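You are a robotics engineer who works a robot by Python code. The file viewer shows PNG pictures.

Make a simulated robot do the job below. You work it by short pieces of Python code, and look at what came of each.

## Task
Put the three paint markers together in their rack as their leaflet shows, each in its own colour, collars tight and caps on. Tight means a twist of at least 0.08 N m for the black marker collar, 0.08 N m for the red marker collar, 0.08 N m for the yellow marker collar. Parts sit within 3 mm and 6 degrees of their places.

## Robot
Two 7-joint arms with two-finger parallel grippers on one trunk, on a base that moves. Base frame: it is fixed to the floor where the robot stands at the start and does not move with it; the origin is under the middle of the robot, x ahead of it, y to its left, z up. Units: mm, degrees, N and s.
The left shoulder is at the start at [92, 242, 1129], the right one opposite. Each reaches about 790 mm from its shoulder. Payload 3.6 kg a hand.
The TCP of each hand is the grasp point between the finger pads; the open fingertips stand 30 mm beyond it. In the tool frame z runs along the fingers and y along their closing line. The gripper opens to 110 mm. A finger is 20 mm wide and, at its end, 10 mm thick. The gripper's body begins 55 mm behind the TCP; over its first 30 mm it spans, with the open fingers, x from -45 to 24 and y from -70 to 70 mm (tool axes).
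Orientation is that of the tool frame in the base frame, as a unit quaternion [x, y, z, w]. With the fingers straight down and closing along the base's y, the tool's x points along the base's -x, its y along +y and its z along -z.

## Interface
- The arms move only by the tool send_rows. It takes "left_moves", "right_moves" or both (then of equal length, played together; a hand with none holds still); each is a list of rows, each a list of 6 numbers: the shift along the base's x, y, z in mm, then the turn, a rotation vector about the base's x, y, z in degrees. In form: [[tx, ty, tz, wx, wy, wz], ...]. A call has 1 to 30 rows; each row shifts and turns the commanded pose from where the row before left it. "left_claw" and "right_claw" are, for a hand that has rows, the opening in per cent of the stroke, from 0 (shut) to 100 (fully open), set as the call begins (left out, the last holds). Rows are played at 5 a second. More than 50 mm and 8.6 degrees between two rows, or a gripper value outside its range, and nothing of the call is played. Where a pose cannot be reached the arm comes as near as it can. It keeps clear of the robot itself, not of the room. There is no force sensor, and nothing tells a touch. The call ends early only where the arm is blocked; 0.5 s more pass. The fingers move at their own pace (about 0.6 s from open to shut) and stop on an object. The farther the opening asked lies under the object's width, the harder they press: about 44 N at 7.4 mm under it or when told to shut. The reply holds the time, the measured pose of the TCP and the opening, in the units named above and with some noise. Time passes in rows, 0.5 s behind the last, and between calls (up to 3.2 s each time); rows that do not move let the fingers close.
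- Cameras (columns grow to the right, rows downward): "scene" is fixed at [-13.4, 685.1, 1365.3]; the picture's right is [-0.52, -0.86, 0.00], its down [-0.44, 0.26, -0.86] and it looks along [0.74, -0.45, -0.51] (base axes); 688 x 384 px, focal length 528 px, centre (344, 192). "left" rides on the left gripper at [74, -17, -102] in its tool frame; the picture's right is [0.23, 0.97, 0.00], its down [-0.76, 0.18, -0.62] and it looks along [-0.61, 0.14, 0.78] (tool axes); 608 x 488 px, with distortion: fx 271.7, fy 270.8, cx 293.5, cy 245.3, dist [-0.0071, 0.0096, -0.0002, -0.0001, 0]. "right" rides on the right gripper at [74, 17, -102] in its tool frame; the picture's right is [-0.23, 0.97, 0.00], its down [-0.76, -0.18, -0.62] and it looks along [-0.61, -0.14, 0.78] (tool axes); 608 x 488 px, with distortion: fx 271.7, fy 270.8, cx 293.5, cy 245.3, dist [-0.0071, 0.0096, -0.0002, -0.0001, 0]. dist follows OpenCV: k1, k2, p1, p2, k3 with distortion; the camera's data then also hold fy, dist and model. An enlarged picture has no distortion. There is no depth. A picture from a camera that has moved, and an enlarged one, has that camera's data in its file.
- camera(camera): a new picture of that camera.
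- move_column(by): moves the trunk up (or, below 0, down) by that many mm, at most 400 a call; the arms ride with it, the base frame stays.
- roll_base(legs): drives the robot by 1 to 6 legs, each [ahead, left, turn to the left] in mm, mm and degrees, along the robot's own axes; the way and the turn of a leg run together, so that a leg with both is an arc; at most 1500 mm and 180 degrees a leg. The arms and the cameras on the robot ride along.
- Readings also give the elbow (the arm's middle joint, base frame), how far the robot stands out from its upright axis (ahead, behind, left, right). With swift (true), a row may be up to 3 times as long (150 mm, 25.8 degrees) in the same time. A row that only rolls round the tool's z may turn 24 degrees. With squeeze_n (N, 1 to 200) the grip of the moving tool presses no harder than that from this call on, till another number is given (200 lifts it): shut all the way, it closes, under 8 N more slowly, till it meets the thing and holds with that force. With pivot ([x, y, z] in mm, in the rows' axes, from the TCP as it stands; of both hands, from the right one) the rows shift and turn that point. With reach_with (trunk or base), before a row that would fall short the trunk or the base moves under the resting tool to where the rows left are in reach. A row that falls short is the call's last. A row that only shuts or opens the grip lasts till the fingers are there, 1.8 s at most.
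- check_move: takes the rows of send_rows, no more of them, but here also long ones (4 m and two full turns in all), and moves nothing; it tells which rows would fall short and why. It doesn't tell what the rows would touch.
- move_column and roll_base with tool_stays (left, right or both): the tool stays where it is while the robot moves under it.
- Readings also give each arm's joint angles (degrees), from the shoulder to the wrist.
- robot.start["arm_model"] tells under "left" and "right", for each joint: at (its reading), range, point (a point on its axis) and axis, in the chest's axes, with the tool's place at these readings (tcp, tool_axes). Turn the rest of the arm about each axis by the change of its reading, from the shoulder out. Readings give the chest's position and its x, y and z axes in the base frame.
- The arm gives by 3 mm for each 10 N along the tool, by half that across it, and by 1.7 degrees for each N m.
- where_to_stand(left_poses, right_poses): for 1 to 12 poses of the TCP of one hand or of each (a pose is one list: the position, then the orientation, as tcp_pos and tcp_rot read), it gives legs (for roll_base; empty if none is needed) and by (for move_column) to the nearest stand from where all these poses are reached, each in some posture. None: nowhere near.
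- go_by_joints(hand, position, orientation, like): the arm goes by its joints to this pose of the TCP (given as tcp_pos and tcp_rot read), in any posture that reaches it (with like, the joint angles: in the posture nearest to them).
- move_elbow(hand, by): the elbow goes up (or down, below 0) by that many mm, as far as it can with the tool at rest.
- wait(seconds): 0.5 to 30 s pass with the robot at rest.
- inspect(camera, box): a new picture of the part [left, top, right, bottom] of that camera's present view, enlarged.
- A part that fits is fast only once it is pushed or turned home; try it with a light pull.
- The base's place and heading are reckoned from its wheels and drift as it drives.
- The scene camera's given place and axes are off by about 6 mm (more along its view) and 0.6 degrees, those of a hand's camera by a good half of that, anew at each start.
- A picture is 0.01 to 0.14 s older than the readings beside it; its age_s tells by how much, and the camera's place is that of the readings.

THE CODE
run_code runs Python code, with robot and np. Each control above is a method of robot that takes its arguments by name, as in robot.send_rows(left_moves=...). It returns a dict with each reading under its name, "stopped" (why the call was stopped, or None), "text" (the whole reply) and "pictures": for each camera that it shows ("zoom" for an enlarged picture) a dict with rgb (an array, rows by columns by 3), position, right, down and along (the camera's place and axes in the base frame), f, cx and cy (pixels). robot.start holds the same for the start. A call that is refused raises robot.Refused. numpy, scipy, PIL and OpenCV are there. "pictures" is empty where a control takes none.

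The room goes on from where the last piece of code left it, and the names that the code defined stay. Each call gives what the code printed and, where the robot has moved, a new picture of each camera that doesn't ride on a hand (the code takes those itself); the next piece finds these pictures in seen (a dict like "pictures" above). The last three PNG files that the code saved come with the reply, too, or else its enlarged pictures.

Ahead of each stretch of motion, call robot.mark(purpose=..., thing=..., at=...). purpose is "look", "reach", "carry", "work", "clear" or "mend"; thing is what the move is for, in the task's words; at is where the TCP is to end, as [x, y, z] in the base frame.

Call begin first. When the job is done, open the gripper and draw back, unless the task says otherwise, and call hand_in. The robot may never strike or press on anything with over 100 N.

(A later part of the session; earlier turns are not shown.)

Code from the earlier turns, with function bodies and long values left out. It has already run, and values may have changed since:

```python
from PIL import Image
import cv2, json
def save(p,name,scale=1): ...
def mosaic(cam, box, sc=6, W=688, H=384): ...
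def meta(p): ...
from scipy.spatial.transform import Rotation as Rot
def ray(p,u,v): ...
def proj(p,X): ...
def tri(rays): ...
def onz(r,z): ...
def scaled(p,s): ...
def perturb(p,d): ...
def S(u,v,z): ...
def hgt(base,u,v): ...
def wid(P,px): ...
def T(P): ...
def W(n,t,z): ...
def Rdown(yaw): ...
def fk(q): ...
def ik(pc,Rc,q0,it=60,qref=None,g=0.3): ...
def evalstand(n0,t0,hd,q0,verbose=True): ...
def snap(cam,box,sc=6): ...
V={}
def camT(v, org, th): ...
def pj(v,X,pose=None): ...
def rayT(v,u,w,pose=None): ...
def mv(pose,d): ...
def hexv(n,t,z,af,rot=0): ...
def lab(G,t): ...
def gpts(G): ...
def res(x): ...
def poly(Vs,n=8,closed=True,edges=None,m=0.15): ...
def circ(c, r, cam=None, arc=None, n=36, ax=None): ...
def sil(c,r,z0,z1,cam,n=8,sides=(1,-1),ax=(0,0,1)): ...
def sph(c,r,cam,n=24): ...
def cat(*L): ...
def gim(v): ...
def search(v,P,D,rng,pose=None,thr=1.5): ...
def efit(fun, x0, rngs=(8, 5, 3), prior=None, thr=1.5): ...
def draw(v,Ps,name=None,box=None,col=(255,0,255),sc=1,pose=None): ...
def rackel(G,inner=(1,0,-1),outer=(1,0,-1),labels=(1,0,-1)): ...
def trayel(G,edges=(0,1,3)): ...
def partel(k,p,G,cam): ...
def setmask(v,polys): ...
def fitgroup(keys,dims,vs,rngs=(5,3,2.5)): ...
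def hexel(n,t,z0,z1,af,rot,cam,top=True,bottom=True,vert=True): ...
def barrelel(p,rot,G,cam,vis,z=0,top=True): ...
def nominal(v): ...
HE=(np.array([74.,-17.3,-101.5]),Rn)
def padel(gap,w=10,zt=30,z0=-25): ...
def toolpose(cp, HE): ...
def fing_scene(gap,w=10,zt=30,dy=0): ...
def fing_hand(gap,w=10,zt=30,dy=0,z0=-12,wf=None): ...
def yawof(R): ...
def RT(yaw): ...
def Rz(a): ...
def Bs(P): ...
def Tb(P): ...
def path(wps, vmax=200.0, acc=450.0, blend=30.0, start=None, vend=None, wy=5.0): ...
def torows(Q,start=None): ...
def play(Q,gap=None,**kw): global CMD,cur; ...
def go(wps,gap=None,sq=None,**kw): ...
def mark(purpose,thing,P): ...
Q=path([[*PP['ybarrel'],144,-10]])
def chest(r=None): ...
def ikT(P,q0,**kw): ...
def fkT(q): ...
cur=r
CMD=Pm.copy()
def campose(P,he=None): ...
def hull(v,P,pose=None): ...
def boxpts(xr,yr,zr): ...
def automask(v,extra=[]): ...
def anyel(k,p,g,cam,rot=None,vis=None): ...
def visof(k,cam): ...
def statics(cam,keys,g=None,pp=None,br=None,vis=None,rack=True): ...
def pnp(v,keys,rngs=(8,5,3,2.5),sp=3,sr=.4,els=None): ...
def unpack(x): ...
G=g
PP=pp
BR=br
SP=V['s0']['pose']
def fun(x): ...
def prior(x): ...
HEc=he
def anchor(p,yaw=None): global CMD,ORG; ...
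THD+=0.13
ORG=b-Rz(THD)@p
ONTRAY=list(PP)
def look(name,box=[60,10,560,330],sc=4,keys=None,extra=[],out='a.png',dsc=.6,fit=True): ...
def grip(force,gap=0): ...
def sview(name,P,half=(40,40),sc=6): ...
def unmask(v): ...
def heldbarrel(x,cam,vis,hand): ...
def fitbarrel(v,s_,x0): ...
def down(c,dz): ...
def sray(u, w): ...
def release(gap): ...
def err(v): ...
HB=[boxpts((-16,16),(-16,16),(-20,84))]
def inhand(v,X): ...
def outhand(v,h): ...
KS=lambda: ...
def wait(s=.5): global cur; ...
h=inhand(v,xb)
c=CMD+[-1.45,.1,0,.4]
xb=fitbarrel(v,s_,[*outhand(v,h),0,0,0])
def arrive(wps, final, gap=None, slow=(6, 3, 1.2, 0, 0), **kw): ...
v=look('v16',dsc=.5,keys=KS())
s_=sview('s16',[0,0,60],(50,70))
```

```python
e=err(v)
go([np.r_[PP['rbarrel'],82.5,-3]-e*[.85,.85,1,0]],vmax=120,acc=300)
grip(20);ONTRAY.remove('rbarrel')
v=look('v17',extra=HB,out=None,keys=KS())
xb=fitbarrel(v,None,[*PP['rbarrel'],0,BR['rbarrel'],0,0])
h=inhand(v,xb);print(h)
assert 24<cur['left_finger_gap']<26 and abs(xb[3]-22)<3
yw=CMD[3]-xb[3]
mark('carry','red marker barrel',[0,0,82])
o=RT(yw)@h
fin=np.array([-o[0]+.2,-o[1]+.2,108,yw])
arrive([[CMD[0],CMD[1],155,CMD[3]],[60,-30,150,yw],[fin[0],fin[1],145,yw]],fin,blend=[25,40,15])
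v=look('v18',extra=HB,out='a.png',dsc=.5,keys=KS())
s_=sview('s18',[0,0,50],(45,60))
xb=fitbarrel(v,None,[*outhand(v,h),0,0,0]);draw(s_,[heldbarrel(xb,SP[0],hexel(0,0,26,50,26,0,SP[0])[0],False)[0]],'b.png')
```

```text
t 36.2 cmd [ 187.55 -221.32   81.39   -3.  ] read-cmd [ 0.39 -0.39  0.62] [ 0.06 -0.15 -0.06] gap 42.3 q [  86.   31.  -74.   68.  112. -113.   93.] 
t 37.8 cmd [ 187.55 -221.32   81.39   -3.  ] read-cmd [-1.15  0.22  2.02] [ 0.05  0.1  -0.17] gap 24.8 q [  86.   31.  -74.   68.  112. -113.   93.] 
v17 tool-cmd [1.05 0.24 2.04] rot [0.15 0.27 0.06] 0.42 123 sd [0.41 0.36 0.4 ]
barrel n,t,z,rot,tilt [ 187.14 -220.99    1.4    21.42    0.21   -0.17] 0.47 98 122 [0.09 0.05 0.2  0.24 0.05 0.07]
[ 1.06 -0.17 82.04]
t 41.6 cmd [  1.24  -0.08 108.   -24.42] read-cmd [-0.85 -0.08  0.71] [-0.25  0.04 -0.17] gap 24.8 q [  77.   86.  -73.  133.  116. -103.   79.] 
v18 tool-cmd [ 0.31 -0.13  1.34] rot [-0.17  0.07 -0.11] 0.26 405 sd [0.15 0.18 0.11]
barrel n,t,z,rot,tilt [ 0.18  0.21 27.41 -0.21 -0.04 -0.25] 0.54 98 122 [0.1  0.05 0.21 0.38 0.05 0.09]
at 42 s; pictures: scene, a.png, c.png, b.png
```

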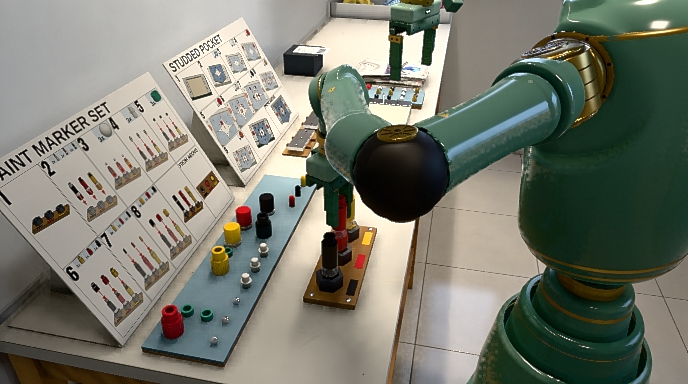

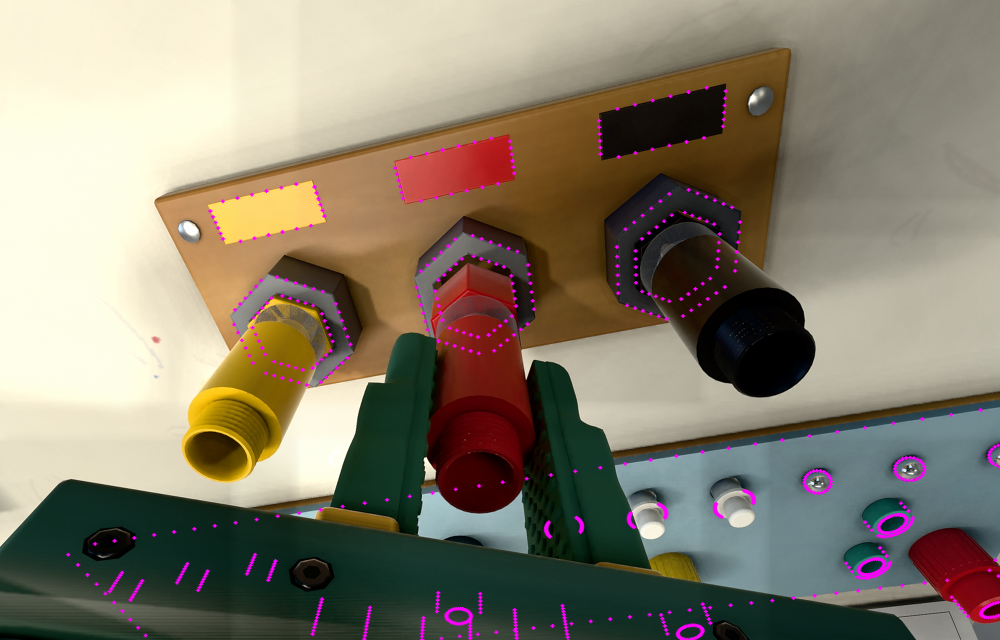

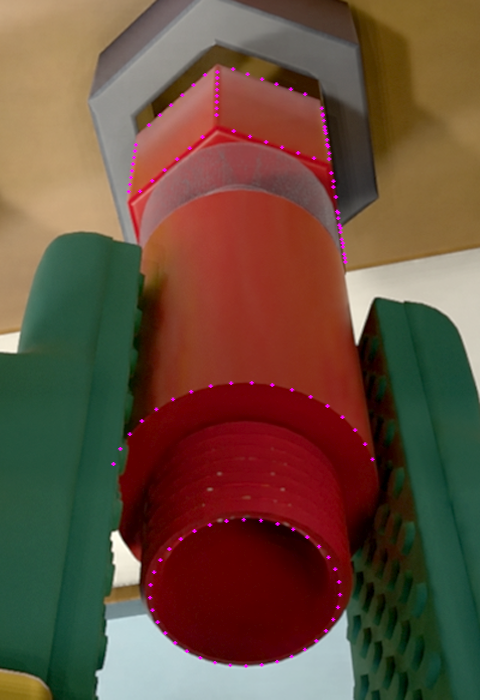

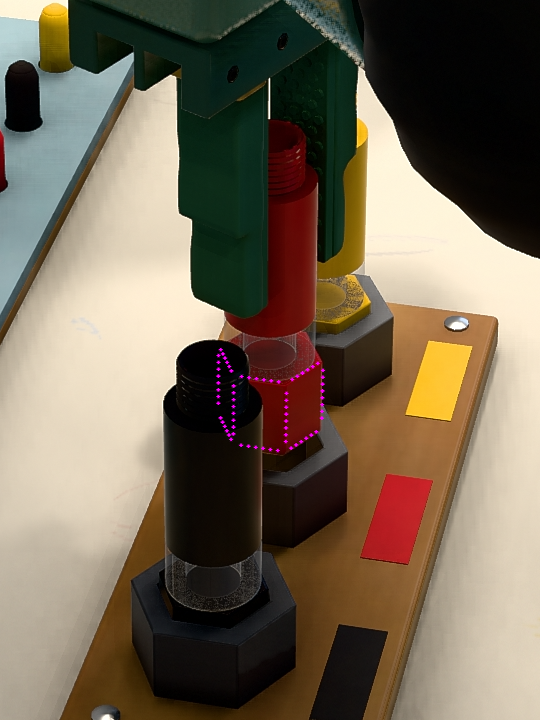

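```python
h=inhand(v,xb)
c=CMD+[0,-.15,0,.1]
play([down(c,d_) for d_ in(1,3,5.5,8,12,17,22,26,28.2)])
def look(name,box=[60,10,560,330],sc=4,keys=None,extra=[],out=None,dsc=.5,els=None,zb=.9,rngs=(10,6,3.5,2.5),wz=.7):
    v=snap('left',box,sc);v['cmd']=CMD.copy();automask(v,extra);V[name]=v
    R0=Rot.from_rotvec(np.radians([.08,0,.08])).as_matrix()@Rz(-THD)@Rot.from_quat(v['rot']).as_matrix()
    rd=Tb(v['tcp'])+[.6,.1,.4];p0=CMD[:3]+[0,0,zb]
    if np.abs(rd-p0).max()>2.5: p0=rd;wz=1.
    else: p0=(2*p0+rd)/3
    keys=KS() if keys is None else keys
    def cp(x):
        p,R=mv((p0,R0),x);return p+R@HEc[0],R@HEc[1]
    cam=cp(np.zeros(6))[0]
    P,D=statics(cam,keys) if els is None else els(cam)
    x,inf=efit(lambda x:[(v,cp(x),P,D)],np.zeros(6),rngs,lambda x:np.r_[x[:2]/1.5,x[2]/wz,x[3:]/.09]*.7,thr=2.5)
    v['pose']=cp(x);v['tool']=mv((p0,R0),x);p,R=v['tool']
    print(name,'tool',p,'tool-cmd',p-CMD[:3],'rot',Rot.from_matrix(R@RT(CMD[3]).T).as_rotvec(degrees=True),inf['med'],inf['inl'],'sd',inf['sd'][:3])
    if out: draw(v,[P],out,sc=dsc)
    return v
v=look('v19',extra=HB)
print('barrel bottom',outhand(v,h))
assert abs(outhand(v,h)[2])<1.2
mark('clear','red marker barrel',[0,0,150])
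release(40)
mark('reach','ball',[*PP['ball3'],30.5])
# rise clear of the barrel with the fingers wide, narrow them on the way
Q=np.vstack([path([[CMD[0],CMD[1],160,CMD[3]],[75,70,150,-22],[*PP['ball3'],80,-20],[*PP['ball3'],44,-20]],blend=[20,40,25])]+[[*PP['ball3'],35+s_,-20] for s_ in(5,2,.6,0,0)])
print(Q.round(0).tolist())
def play2(Q,k,gap):
    play(Q[:k]);return play(Q[k:],gap)
play(Q)
v=look('v20',out='a.png')
```

```text
t 43.6 cmd [  1.24  -0.23  79.8  -24.32] read-cmd [-0.93 -0.29  3.81] [-0.19  0.13 -0.16] gap 24.8 q [ 74.  85. -75. 132. 110. -98.  77.] 
v19 tool [ 1.46 -0.22 83.3 ] tool-cmd [0.22 0.01 3.5 ] rot [-0.17  0.12 -0.17] 0.34 327 sd [0.06 0.07 0.07]
barrel bottom [0.02 0.2  1.37]
Traceback (most recent call last):
  File "code39", line 23, in <module>
    assert abs(outhand(v,h)[2])<1.2
           ^^^^^^^^^^^^^^^^^^^^^^^^
AssertionError
at 44 s; pictures: scene, 413_zoom.png, 414_zoom.png, 415_zoom.png
```

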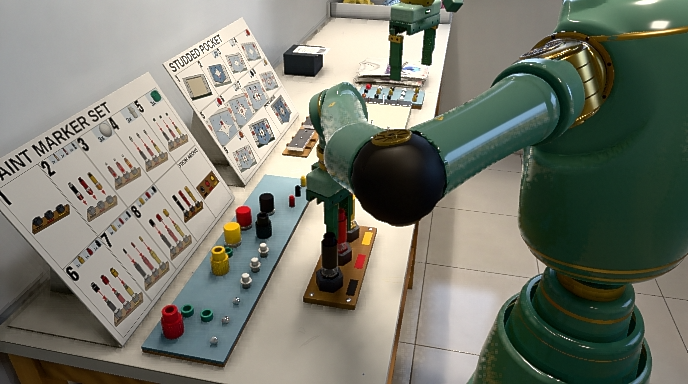

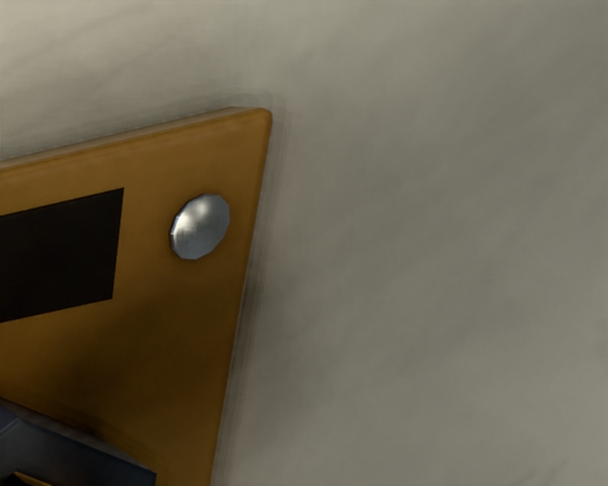

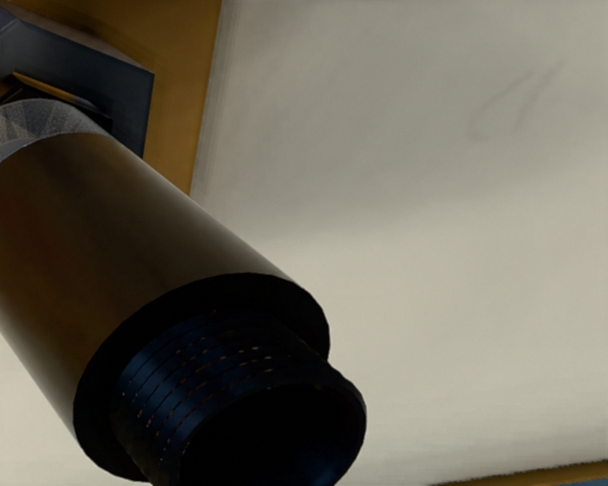

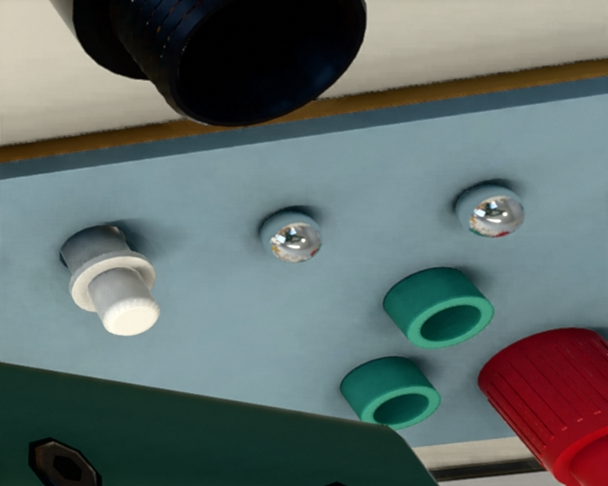

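```python
s_=sview('s19',[0,0,60],(35,60))
draw(s_,[circ([0,0,84.6],12.8)[0],circ([0,0,99],8.2)[0],poly(hexv(0,0,25.53,26.4))[0],poly(hexv(0,-70,25.53,26.4))[0],poly(hexv(0,70,25.53,26.4))[0]],'a.png',sc=1.6)
```

```text
at 44 s; pictures: a.png
```

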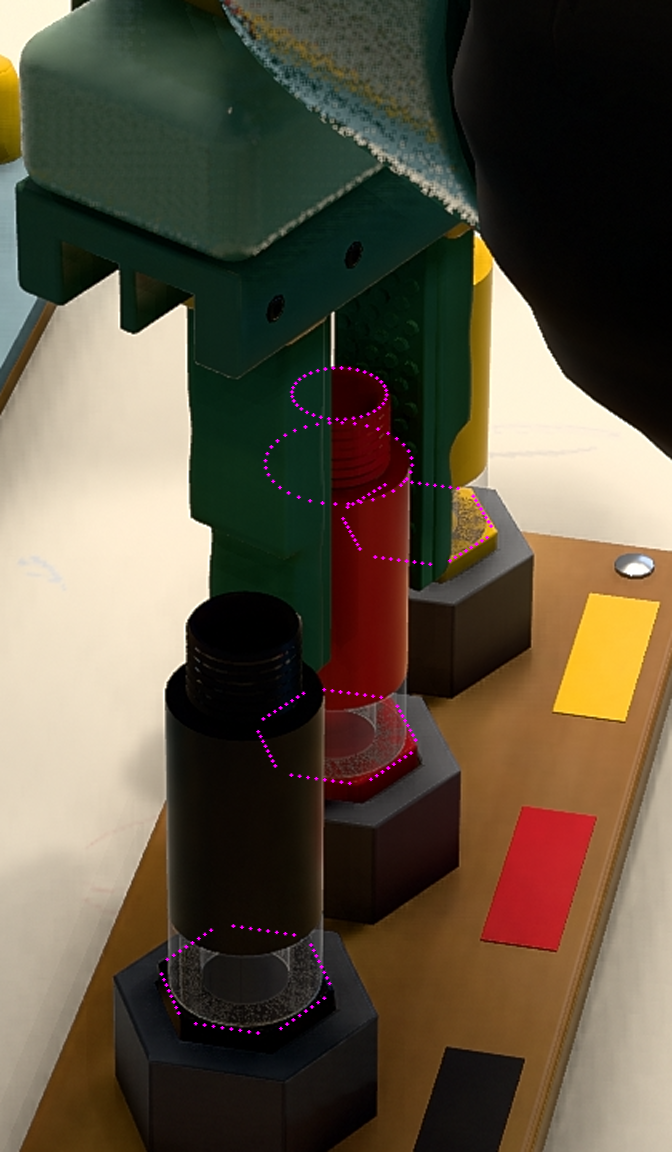

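```python
mark('clear','red marker barrel',[0,0,150])
release(32)
mark('reach','ball',[*PP['ball3'],30.5])
arrive([[CMD[0],CMD[1],160,CMD[3]],[80,70,150,-22],[*PP['ball3'],85,-20]],[*PP['ball3'],41,-20],blend=[20,40,22])
v=look('v20',out='a.png')
```

```text
t 44.3 cmd [  1.24  -0.23  79.8  -24.32] read-cmd [-0.79 -0.57  0.91] [-0.12  0.23 -0.16] gap 32.0 q [ 73.  85. -75. 132. 110. -98.  77.] 
t 47.7 cmd [130.92 147.23  41.   -20.  ] read-cmd [-0.09 -0.41 -0.29] [ 0.13 -0.22 -0.14] gap 32.0 q [ 68.  86. -73.  93. 112. -87.  36.] 
v20 tool [131.47 146.18  42.3 ] tool-cmd [ 0.54 -1.05  1.3 ] rot [ 0.14 -0.26 -0.12] 0.33 177 sd [0.05 0.06 0.04]
at 48 s; pictures: scene, a.png
```

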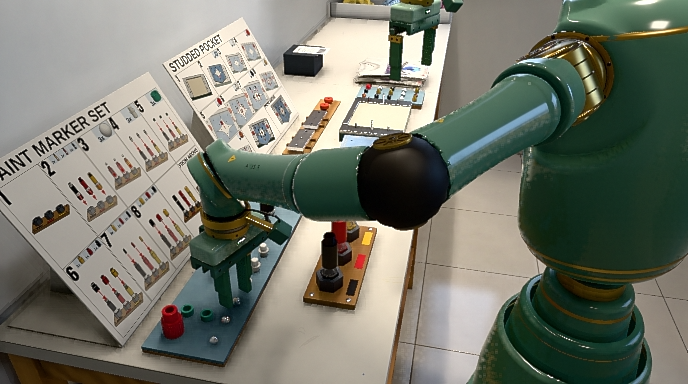

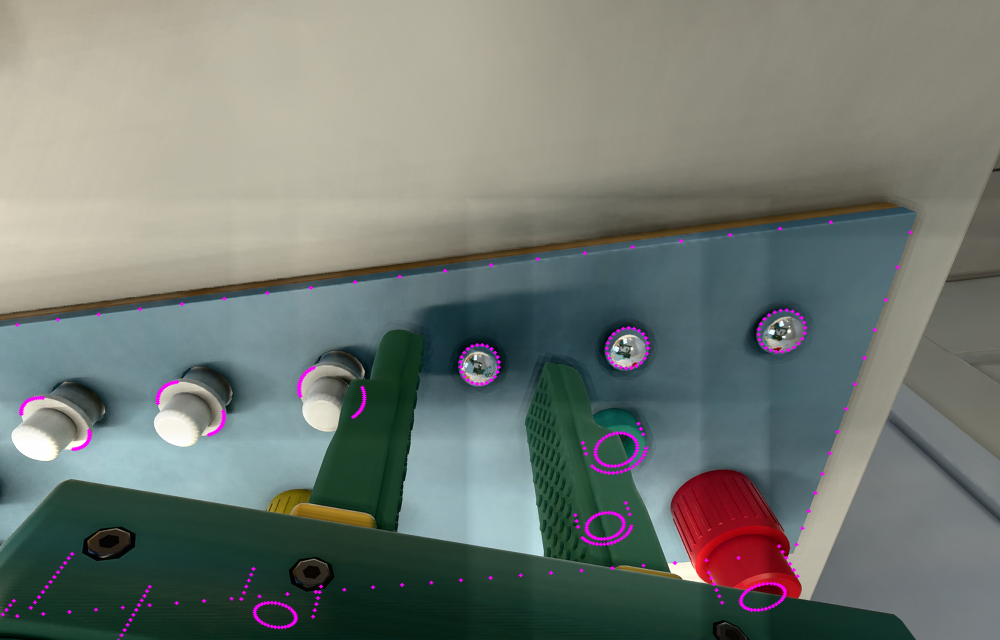

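```python
def settle(target,v,gap=None,k=.8,steps=(.3,.65,.9,1,1)):
    e=err(v);tg_=np.r_[target[:3]-e[:3]*[k,k,1],CMD[3]];c0=CMD.copy();Q=[]
    for i,s_ in enumerate(steps):
        q=c0+(tg_-c0)*s_;q[:2]=c0[:2]+(tg_-c0)[:2]*min(1,2*s_);Q.append(q)
    return play(Q,gap)
settle(np.r_[PP['ball3'],30.7],v,gap=20)
grip(12);ONTRAY.remove('ball3')
v=look('v21',extra=[boxpts((-7,7),(-7,7),(20,34))])
def crop(v,X,half=25,size=600,Ps=[],gamma=.75):
    u=pj(v,np.asarray(X[:3],float));d=(np.asarray(X[:3])-v['pose'][0])@v['pose'][1][:,2];hp=half*v['f']/d
    M=np.array([[size/2/hp,0,size/2-u[0]*size/2/hp],[0,size/2/hp,size/2-u[1]*size/2/hp]]);k=M[0,0]
    M2=M.copy();M2[:,2]+=.5*k-.5
    im=cv2.warpAffine(v['rgb'],M2,(size,size),flags=cv2.INTER_CUBIC);im=np.ascontiguousarray((255*(im/255.)**gamma).astype(np.uint8))
    for P in Ps:
        for a,b in pj(v,np.atleast_2d(P))*k+M[:,2]-.5:
            if abs(a)<5e3 and abs(b)<5e3: cv2.circle(im,(int(round(a*8)),int(round(b*8))),9,(255,0,255),-1,cv2.LINE_AA,3)
    return im
def show(ims,name='a.png'): Image.fromarray(np.hstack(ims)).save(name)
s_=sview('s21',[*PP['ball3'],15],(25,25))
X=np.r_[PP['ball3'],4.14]
show([crop(w,X,22,Ps=[sph(X,5.58,w['pose'][0])[0]]) for w in(v,s_)])
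```

```text
t 48.8 cmd [130.49 148.07  29.4  -20.  ] read-cmd [-2.25 -0.4   1.01] [ 0.1  -0.06 -0.14] gap 20.0 q [ 66.  86. -74.  92. 111. -85.  35.] 
t 49.8 cmd [130.49 148.07  29.4  -20.  ] read-cmd [-1.75 -0.34  1.21] [ 0.    0.   -0.25] gap 10.7 q [ 66.  86. -74.  92. 111. -85.  35.] 
v21 tool [130.27 147.37  30.89] tool-cmd [-0.22 -0.7   1.49] rot [ 0.07 -0.02 -0.13] 0.27 174 sd [0.04 0.05 0.05]
at 50 s; pictures: scene, a.png
```

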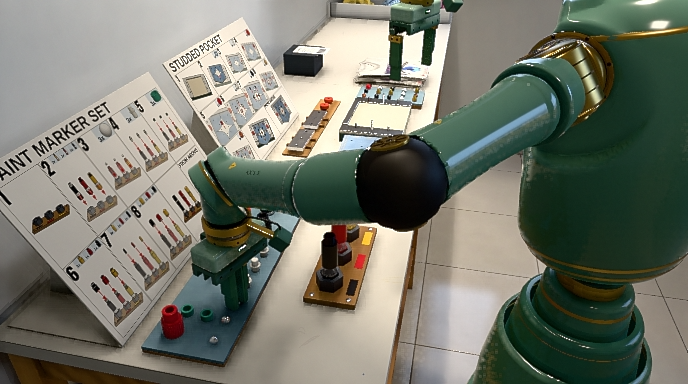

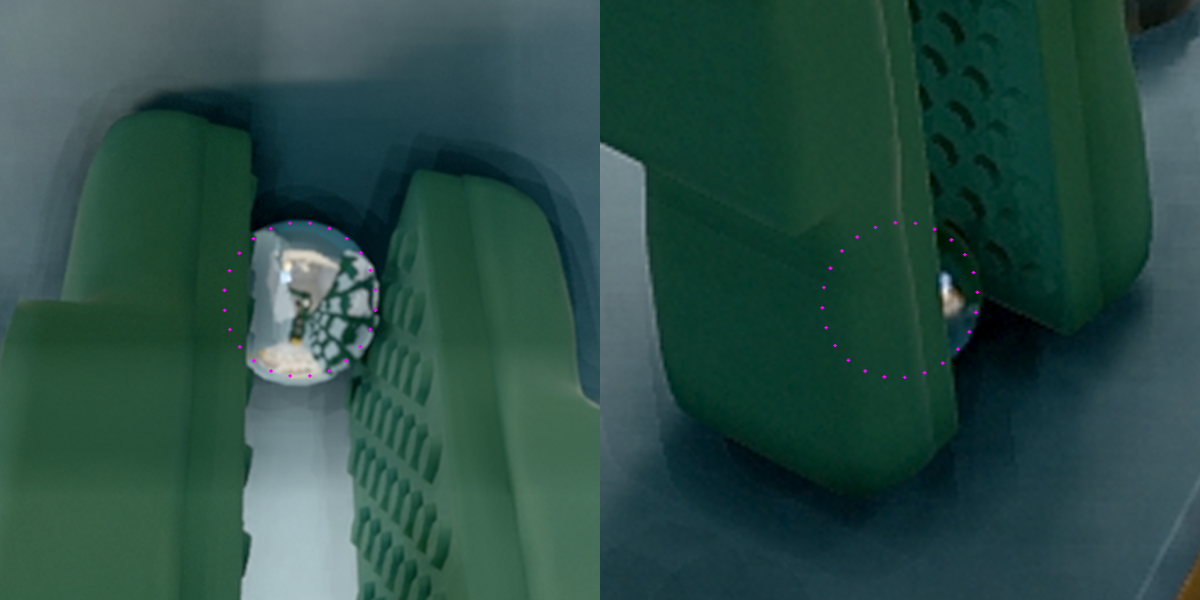

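```python
SOCK={'y':-70.,'r':0.,'k':70.};NAME={'y':'yellow','r':'red','k':'black'}
def fitel(v,fn,x0,prior=None,rngs=(8,5,3),thr=2.,mask=None):
    w=unmask(v)
    if mask: w['gap']=v['gap'];mask(w)
    return efit(lambda x:[(w,w['pose'])+fn(x,w['pose'][0])],x0,rngs,prior,thr)
def fingmask(w):
    g=w['gap']/2;ps=[]
    for s_ in(1,-1): ps+=[hull(w,boxpts((-9.7,9.7),(s_*(g+.3),s_*(g+10)),(-50,30)),HEc),hull(w,boxpts((-10,10),(s_*(g+1),s_*(g+17)),(-55,6)),HEc)]
    m=np.zeros(w['rgb'].shape[:2],np.uint8)
    for p in ps: cv2.fillPoly(m,[np.int32(p)],1)
    w['mask']=cv2.dilate(m,np.ones((5,5),np.uint8))>0
def ballin(v,z=26.6):
    x,inf=fitel(v,lambda x,cam:sph(outhand(v,[x[0],x[1],z]),x[2],cam,48),[0,0,5.9],mask=fingmask)
    print('ball in hand',x,inf['med'],inf['inl']);return np.array([x[0],x[1],z])
h=ballin(v)
def rackviews(cam):
    L=[rackel(G,inner=()),trayel(G,(0,1,3))]+[circ([0,t_,84.6],G['bR'],cam,'near') for t_ in SOCK.values()]
    return cat(*L,*[anyel(k,PP[k],G,cam) for k in KS()])
mark('carry','ball',[0,-70,130])
o=RT(-22)@h;fin=np.array([-o[0],-70-o[1],135,-22])
arrive([[CMD[0],CMD[1],105,CMD[3]],[70,30,160,-22],[fin[0],fin[1],165,-22]],fin,blend=[45,45,15])
v=look('v22',extra=[boxpts((-7,7),(-7,7),(20,34))],els=rackviews,out='b.png')
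h=ballin(v);B=outhand(v,h);print('ball',B)
def rim(v,t_,z=98.94,r=8.22,arc=(-110,110)):
    x,inf=fitel(v,lambda x,cam:cat(circ([x[0],x[1],z],r,cam,arc,n=60),circ([x[0],x[1],84.6],G['bR'],cam,(-80,80),n=60)),[0,t_],mask=fingmask,rngs=(6,4,2.5))
    print('rim',x,inf['med'],inf['inl']);return x
C=rim(v,-70)
s_=sview('s22',[0,-70,100],(25,25))
show([crop(w,B,25,Ps=[sph(B,5.9,w['pose'][0])[0],circ([*C,98.94],8.22)[0],circ([*C,84.6],G['bR'])[0]]) for w in(v,s_)])
```

```text
ball in hand [-0.89 -0.04  5.97] 0.13 21
t 53.2 cmd [ -0.81 -69.63 135.   -22.  ] read-cmd [-0.25  0.11  1.71] [ 0.16  0.03 -0.12] gap 10.7 q [  84.   72.  -72.  132.  125. -116.  100.] 
v22 tool [ -1.02 -69.46 136.91] tool-cmd [-0.2   0.17  1.91] rot [ 0.09  0.07 -0.02] 0.27 438 sd [0.08 0.08 0.1 ]
ball in hand [-0.86  0.01  5.93] 0.18 18
ball [ -0.25 -69.74 110.31]
rim [ -0.31 -69.85] 0.22 32
at 53 s; pictures: scene, b.png, a.png
```

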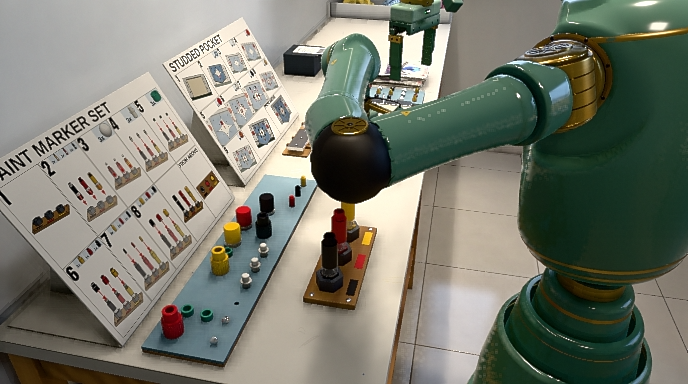

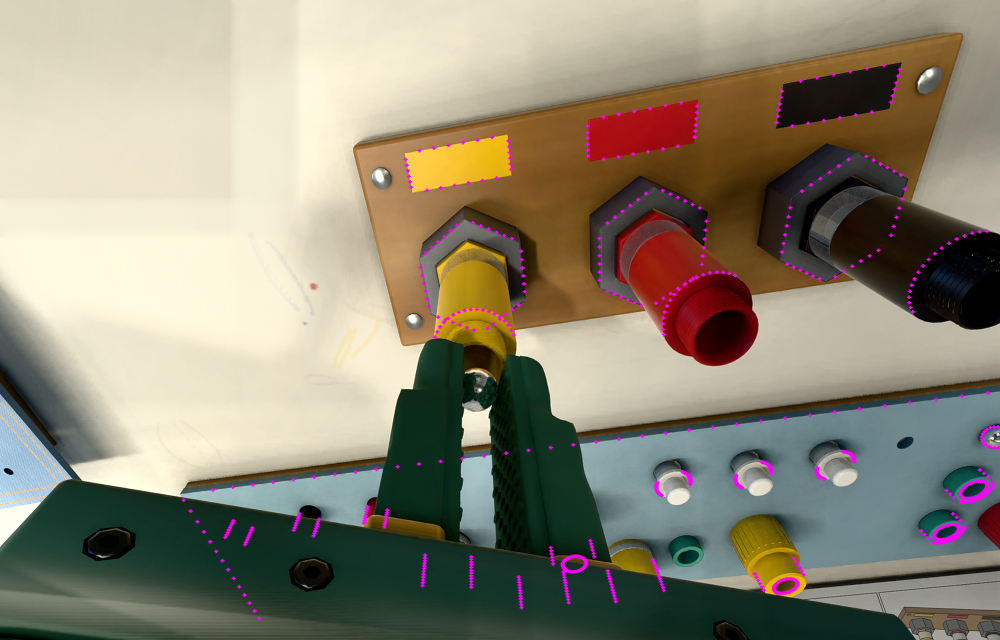

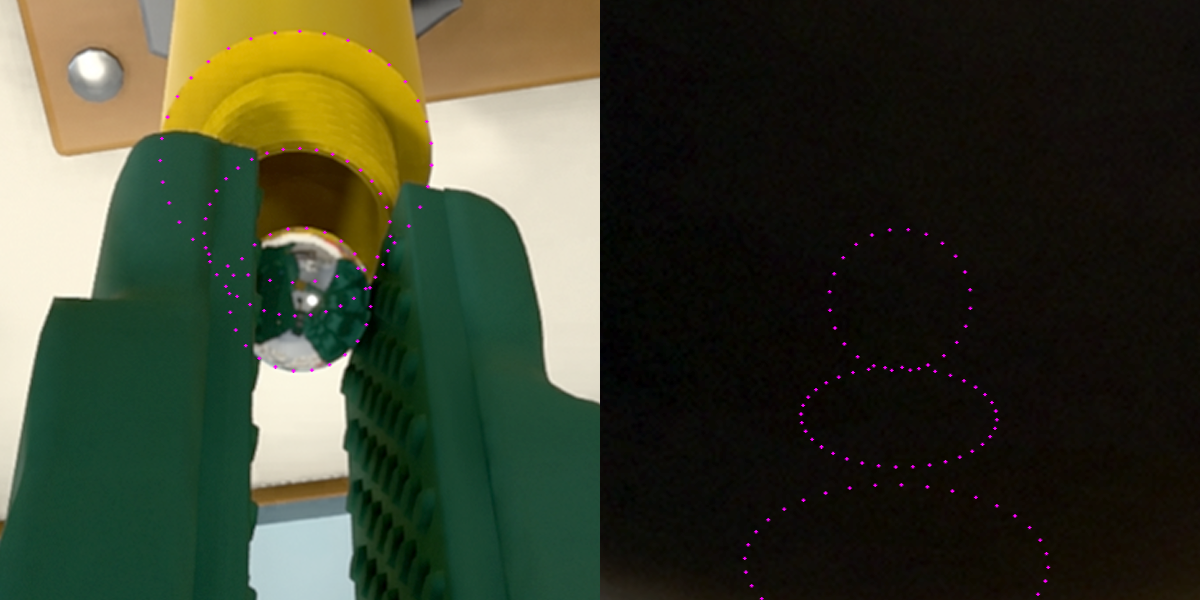

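```python
G['ballr']=5.9
def shift(d,steps=(.3,.65,.9,1),gap=None):
    c0=CMD.copy();d=np.r_[d,0][:4];Q=[]
    for s_ in steps:
        q=c0+d*s_;q[:2]=c0[:2]+d[:2]*min(1,2*s_);Q.append(q)
    return play(Q,gap)
shift([C[0]-B[0],C[1]-B[1],130.2-v['tool'][0][2]])
mark('clear','ball',[0,-70,150])
release(21)
v=look('v23',els=rackviews)
i1=crop(v,[0,-70,70],55)
mark('reach','ball',[*PP['ball2'],30.5])
arrive([[CMD[0],CMD[1],160,CMD[3]],[75,50,155,-22],[*PP['ball2'],90,-20]],[*PP['ball2'],40,-20],blend=[20,45,25])
v=look('v24')
s_=sview('s24',[0,0,40],(40,50))
show([i1,crop(v,[*PP['ball2'],4],45,Ps=[sph([*PP['ball2'],4.14],5.9,v['pose'][0])[0]]),crop(s_,[0,-70,50],45)])
```

```text
t 54.2 cmd [ -0.87 -69.74 128.29 -22.  ] read-cmd [-1.19 -0.32  1.92] [ 0.16  0.03 -0.12] gap 10.7 q [  83.   72.  -73.  132.  124. -115.  100.] 
t 54.9 cmd [ -0.87 -69.74 128.29 -22.  ] read-cmd [-0.89  0.38  1.92] [ 0.22  0.13 -0.12] gap 20.3 q [  83.   72.  -72.  132.  124. -115.  100.] 
v23 tool [ -1.54 -69.38 130.55] tool-cmd [-0.67  0.36  2.26] rot [0.11 0.09 0.  ] 0.29 423 sd [0.07 0.07 0.09]
t 58.6 cmd [130.99 189.22  40.   -20.  ] read-cmd [-1.25 -0.57  1.91] [ 0.32  0.07 -0.14] gap 20.3 q [ 68.  89. -75.  88. 115. -85.  28.] 
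v24 tool [131.3  189.18  42.65] tool-cmd [ 0.31 -0.04  2.65] rot [ 0.21  0.1  -0.04] 0.27 191 sd [0.07 0.06 0.07]
at 59 s; pictures: scene, a.png
```

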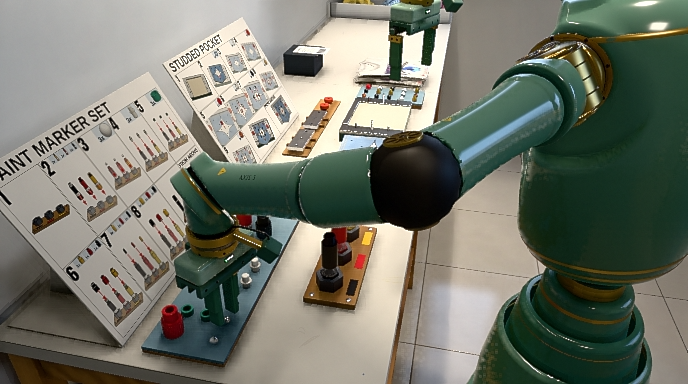

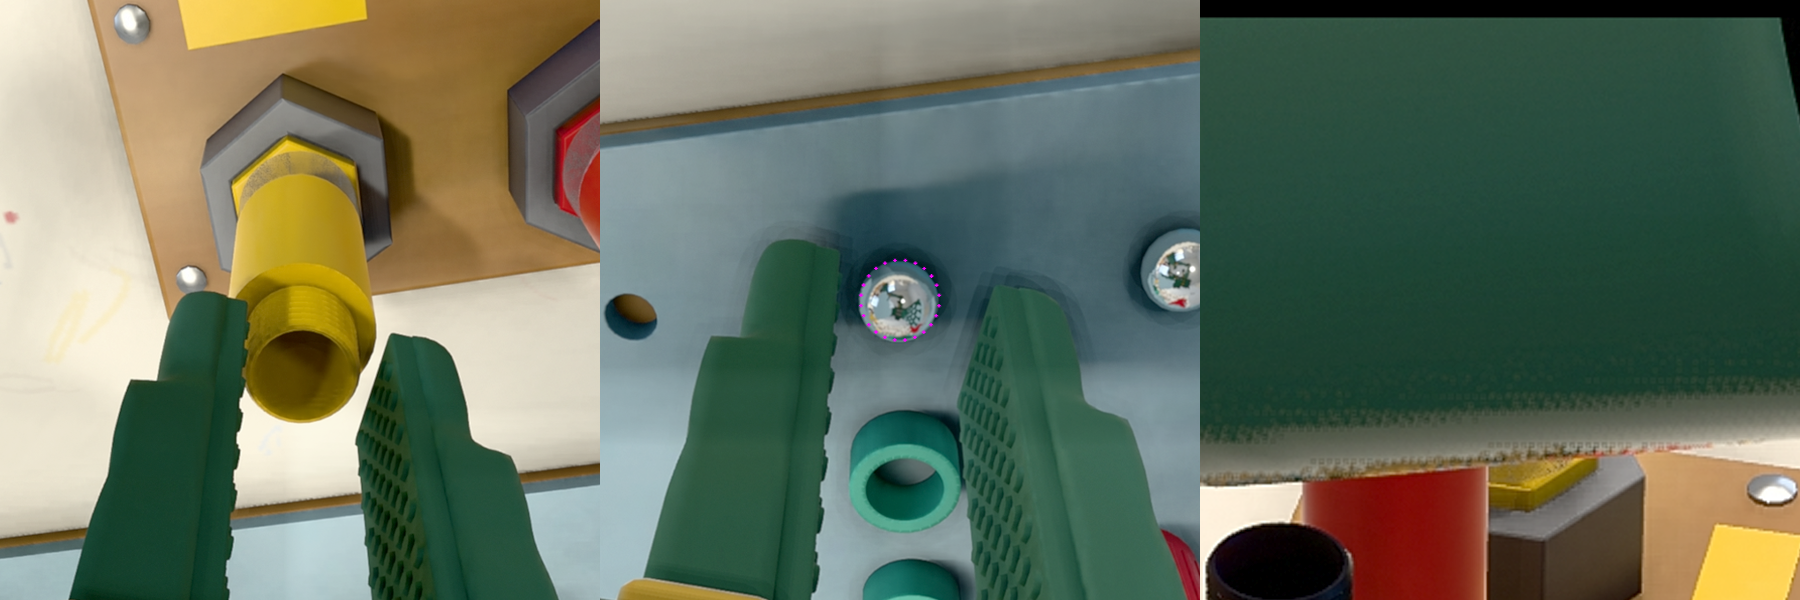

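```python
ZB=2.3
_look=look
def look(name,**kw):
    kw.setdefault('zb',ZB);return _look(name,**kw)
BX=[boxpts((-7,7),(-7,7),(20,34))]
def doball(k,c,v):
    global ZB
    settle(np.r_[PP[k],30.7],v)
    grip(12);ONTRAY.remove(k)
    v=look(k+'g',extra=BX);z=v['tool'][0][2]-4.2
    assert 9.5<cur['left_finger_gap']<12
    h=ballin(v,z);t_=SOCK[c]
    mark('carry','ball',[0,t_,130])
    o=RT(-22)@h;fin=np.array([-o[0]+.4,t_-o[1],136.5-ZB,-22])
    arrive([[CMD[0],CMD[1],105,CMD[3]],[70,(CMD[1]+t_)/2,160,-22],[fin[0],fin[1],165,-22]],fin,blend=[45,45,15])
    v=look(k+'h',extra=BX,els=rackviews);ZB=err(v)[2]
    h=ballin(v,z);B=outhand(v,h);C=rim(v,t_);print('ball',B)
    s_=sview('s',[0,t_,100],(25,25))
    show([crop(w,B,25,Ps=[sph(B,5.9,w['pose'][0])[0],circ([*C,98.94],8.22)[0],circ([*C,84.6],G['bR'])[0]]) for w in(v,s_)])
    return v,B,C
v,B,C=doball('ball2','r',v)
```

```text
t 59.8 cmd [130.74 189.25  28.05 -20.  ] read-cmd [ 0.11 -1.34  0.76] [ 0.32  0.07 -0.14] gap 20.7 q [ 67.  88. -76.  87. 114. -83.  27.] 
t 60.8 cmd [130.74 189.25  28.05 -20.  ] read-cmd [-0.1  -1.26  1.06] [ 0.    0.   -0.14] gap 10.8 q [ 67.  88. -76.  87. 114. -83.  27.] 
ball2g tool [130.71 189.43  30.37] tool-cmd [-0.03  0.18  2.32] rot [-0.34 -0.09 -0.14] 0.35 109 sd [0.07 0.14 0.08]
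ball in hand [-0.28  0.01  5.97] 0.09 22
t 64.1 cmd [  0.13   0.09 134.2  -22.  ] read-cmd [ 0.76 -0.2   1.01] [ 0.13  0.19 -0.01] gap 10.8 q [  69.   86.  -59.  134.  124. -111.   85.] 
ball2h tool [  0.59   0.2  136.14] tool-cmd [0.46 0.1  1.94] rot [ 0.09 -0.04 -0.  ] 0.33 434 sd [0.07 0.08 0.08]
ball in hand [-0.39  0.32  5.81] 0.48 17
rim [0.44 0.15] 0.25 32
ball [  1.09   0.39 109.97]
at 64 s; pictures: scene, a.png
```

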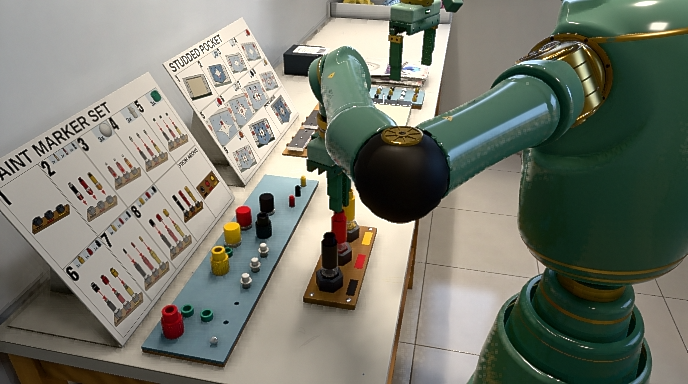

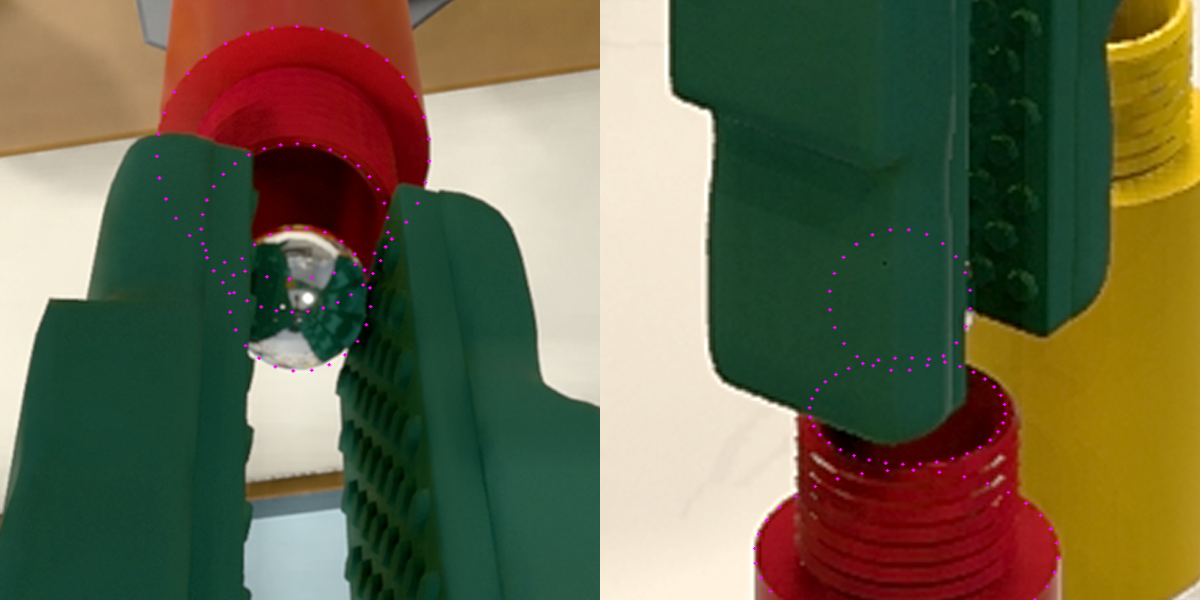

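```python
shift([(C[0]-B[0])*.7,(C[1]-B[1])*.5,130.2-v['tool'][0][2]])
mark('clear','ball',[0,0,150])
release(21)
v=look('b2r',els=rackviews)
i1=crop(v,[0,0,70],55)
mark('reach','ball',[*PP['ball1'],30.5])
arrive([[CMD[0],CMD[1],160,CMD[3]],[80,100,155,-22],[*PP['ball1'],90,-20]],[*PP['ball1'],38,-20],blend=[20,45,25])
v=look('b1h')
show([i1,crop(v,[*PP['ball1'],4],45,Ps=[sph([*PP['ball1'],4.14],5.9,v['pose'][0])[0]])],'b.png')
assert np.abs(err(v)[:2]).max()<2.5 and 1<err(v)[2]<3.3
v,B,C=doball('ball1','k',v)
```

```text
t 65.3 cmd [ -0.32  -0.02 128.26 -22.  ] read-cmd [ 0.49 -0.63  1.55] [ 0.13  0.19 -0.01] gap 10.8 q [  68.   86.  -59.  134.  122. -109.   85.] 
t 66.0 cmd [ -0.32  -0.02 128.26 -22.  ] read-cmd [ 0.63 -0.78  1.45] [ 0.13  0.19 -0.01] gap 20.7 q [  68.   86.  -59.  134.  122. -109.   85.] 
b2r tool [ -0.15   0.04 130.03] tool-cmd [0.17 0.06 1.77] rot [ 0.08 -0.01 -0.03] 0.33 412 sd [0.07 0.07 0.08]
t 69.5 cmd [131.02 231.18  38.   -20.  ] read-cmd [-1.31 -0.23  1.41] [-0.06 -0.1  -0.  ] gap 20.7 q [ 59.  91. -68.  83. 117. -82.  19.] 
b1h tool [130.67 231.23  39.36] tool-cmd [-0.35  0.05  1.36] rot [-0.46 -0.1  -0.14] 0.25 79 sd [0.16 0.1  0.3 ]
t 70.6 cmd [131.3  231.14  29.34 -20.  ] read-cmd [0.05 0.55 0.67] [ 0.  0. -0.] gap 20.7 q [ 58.  90. -68.  82. 117. -81.  18.] 
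t 71.8 cmd [131.3  231.14  29.34 -20.  ] read-cmd [-0.02  0.34  0.37] [ 0.  0. -0.] gap 10.7 q [ 58.  90. -68.  82. 117. -81.  18.] 
ball1g tool [131.11 231.27  31.18] tool-cmd [-0.19  0.13  1.83] rot [0.07 0.02 0.07] 0.14 41 sd [0.11 0.09 0.19]
ball in hand [-0.17  0.02  5.6 ] 0.35 21
t 74.9 cmd [  0.23  70.04 134.56 -22.  ] read-cmd [-1.28 -0.43  0.45] [0.13 0.19 0.22] gap 10.7 q [ 66. 102. -60. 132. 121. -98.  65.] 
ball1h tool [ -0.59  70.51 136.75] tool-cmd [-0.82  0.47  2.19] rot [0.01 0.06 0.2 ] 0.33 329 sd [0.06 0.09 0.07]
ball in hand [-0.78  0.38  5.83] 0.66 19
rim [-0.01 69.82] 0.12 30
ball [  0.25  70.58 109.77]
at 75 s; pictures: scene, b.png, a.png
```

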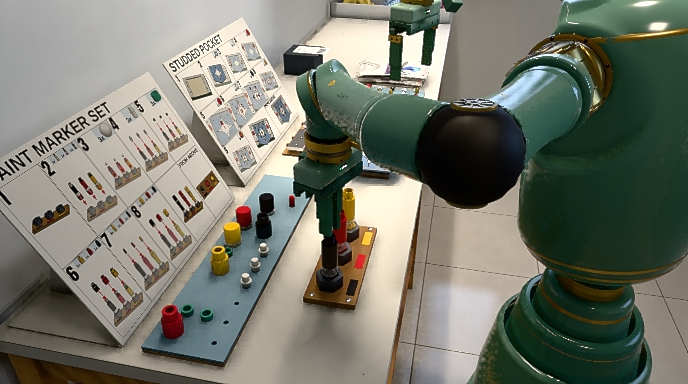

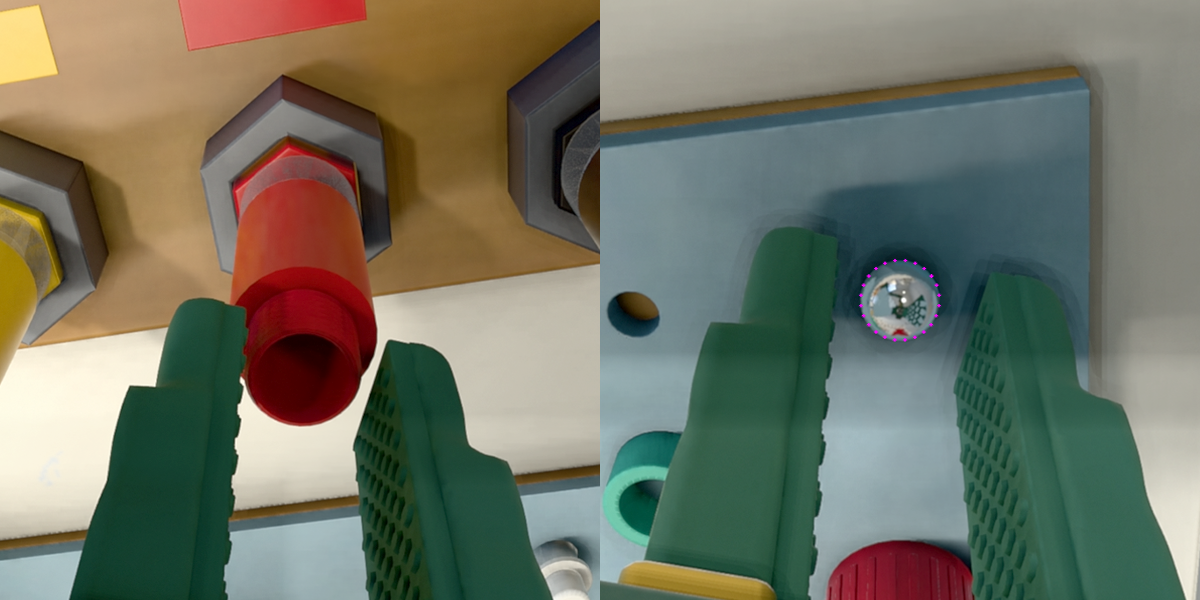

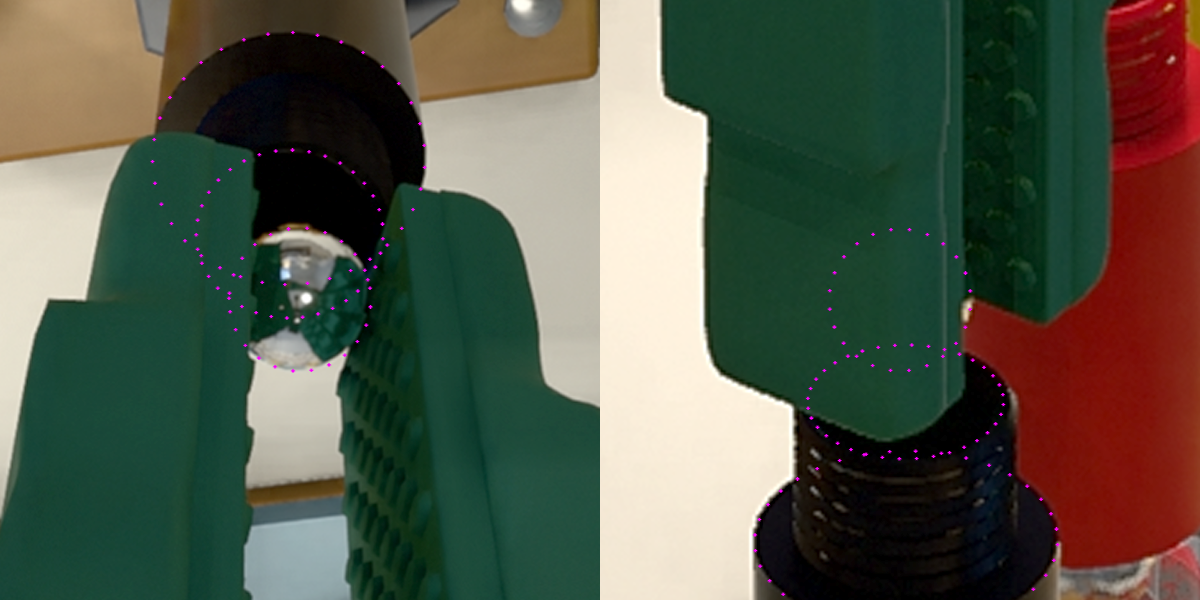

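```python
shift([0,-.5,130.2-v['tool'][0][2]])
mark('clear','ball',[0,70,150])
release(24)
v=look('b1r',els=rackviews)
s_=sview('s',[0,0,40],(40,50))
i1=crop(v,[0,70,70],55,500);i2=crop(s_,[0,70,32],25,500);i3=crop(s_,[0,0,32],25,500);i4=crop(s_,[0,-70,32],25,500)
show([i1,i2,i3,i4],'b.png')
G.update(vtr=5.8,vbr=6.8,vth=24.,flb=10.)
def valvel(p,g,cam,z=0):
    c=lambda h:np.array([p[0],p[1],z+h])
    return cat(circ(c(g['flz']),g['flR'],cam,(-120,120)),circ(c(g['flb']),g['flR'],cam,(-70,70)),sil(c(0),g['vtr'],15,21,cam,6),circ(c(g['flz']),g['vtr'],cam,(-60,60),n=16),sil(c(0),g['vbr'],1,4,cam,3))
dims=['flz','flb','flR','vtr','vbr']
vs=['s0','v20','v24']
def fun(x):
    g=dict(G);g.update(zip(dims,x))
    return [(V[k],V[k]['pose'])+cat(*[valvel(PP[p],g,V[k]['pose'][0]) for p in('valve1','valve2','valve3')]) for k in vs]
x,inf=efit(fun,[11.8,9.8,9.15,5.9,6.8],(6,4,2.5));print(x,inf);G.update(zip(dims,x))
X=np.r_[PP['valve2'],11]
show([crop(V[k],X,20,Ps=[valvel(PP['valve2'],G,V[k]['pose'][0])[0],circ([*PP['valve2'],24],4.6)[0]]) for k in vs])
```

```text
t 76.1 cmd [  0.23  69.54 128.01 -22.  ] read-cmd [-0.29  0.05  1.2 ] [0.13 0.19 0.22] gap 10.7 q [ 65. 101. -61. 132. 120. -97.  64.] 
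t 76.8 cmd [  0.23  69.54 128.01 -22.  ] read-cmd [-0.15 -0.1   1.2 ] [0.13 0.19 0.22] gap 23.4 q [ 65. 101. -61. 132. 120. -97.  64.] 
b1r tool [  0.99  69.62 130.18] tool-cmd [0.75 0.07 2.17] rot [0.01 0.09 0.25] 0.35 319 sd [0.06 0.09 0.07]
[11.74  9.75  9.17  5.88  6.88] {'med': 0.33, 'inl': 441, 'n': 558, 'sd': array([0.03, 0.04, 0.02, 0.02, 0.04])}
at 77 s; pictures: scene, b.png, a.png
```

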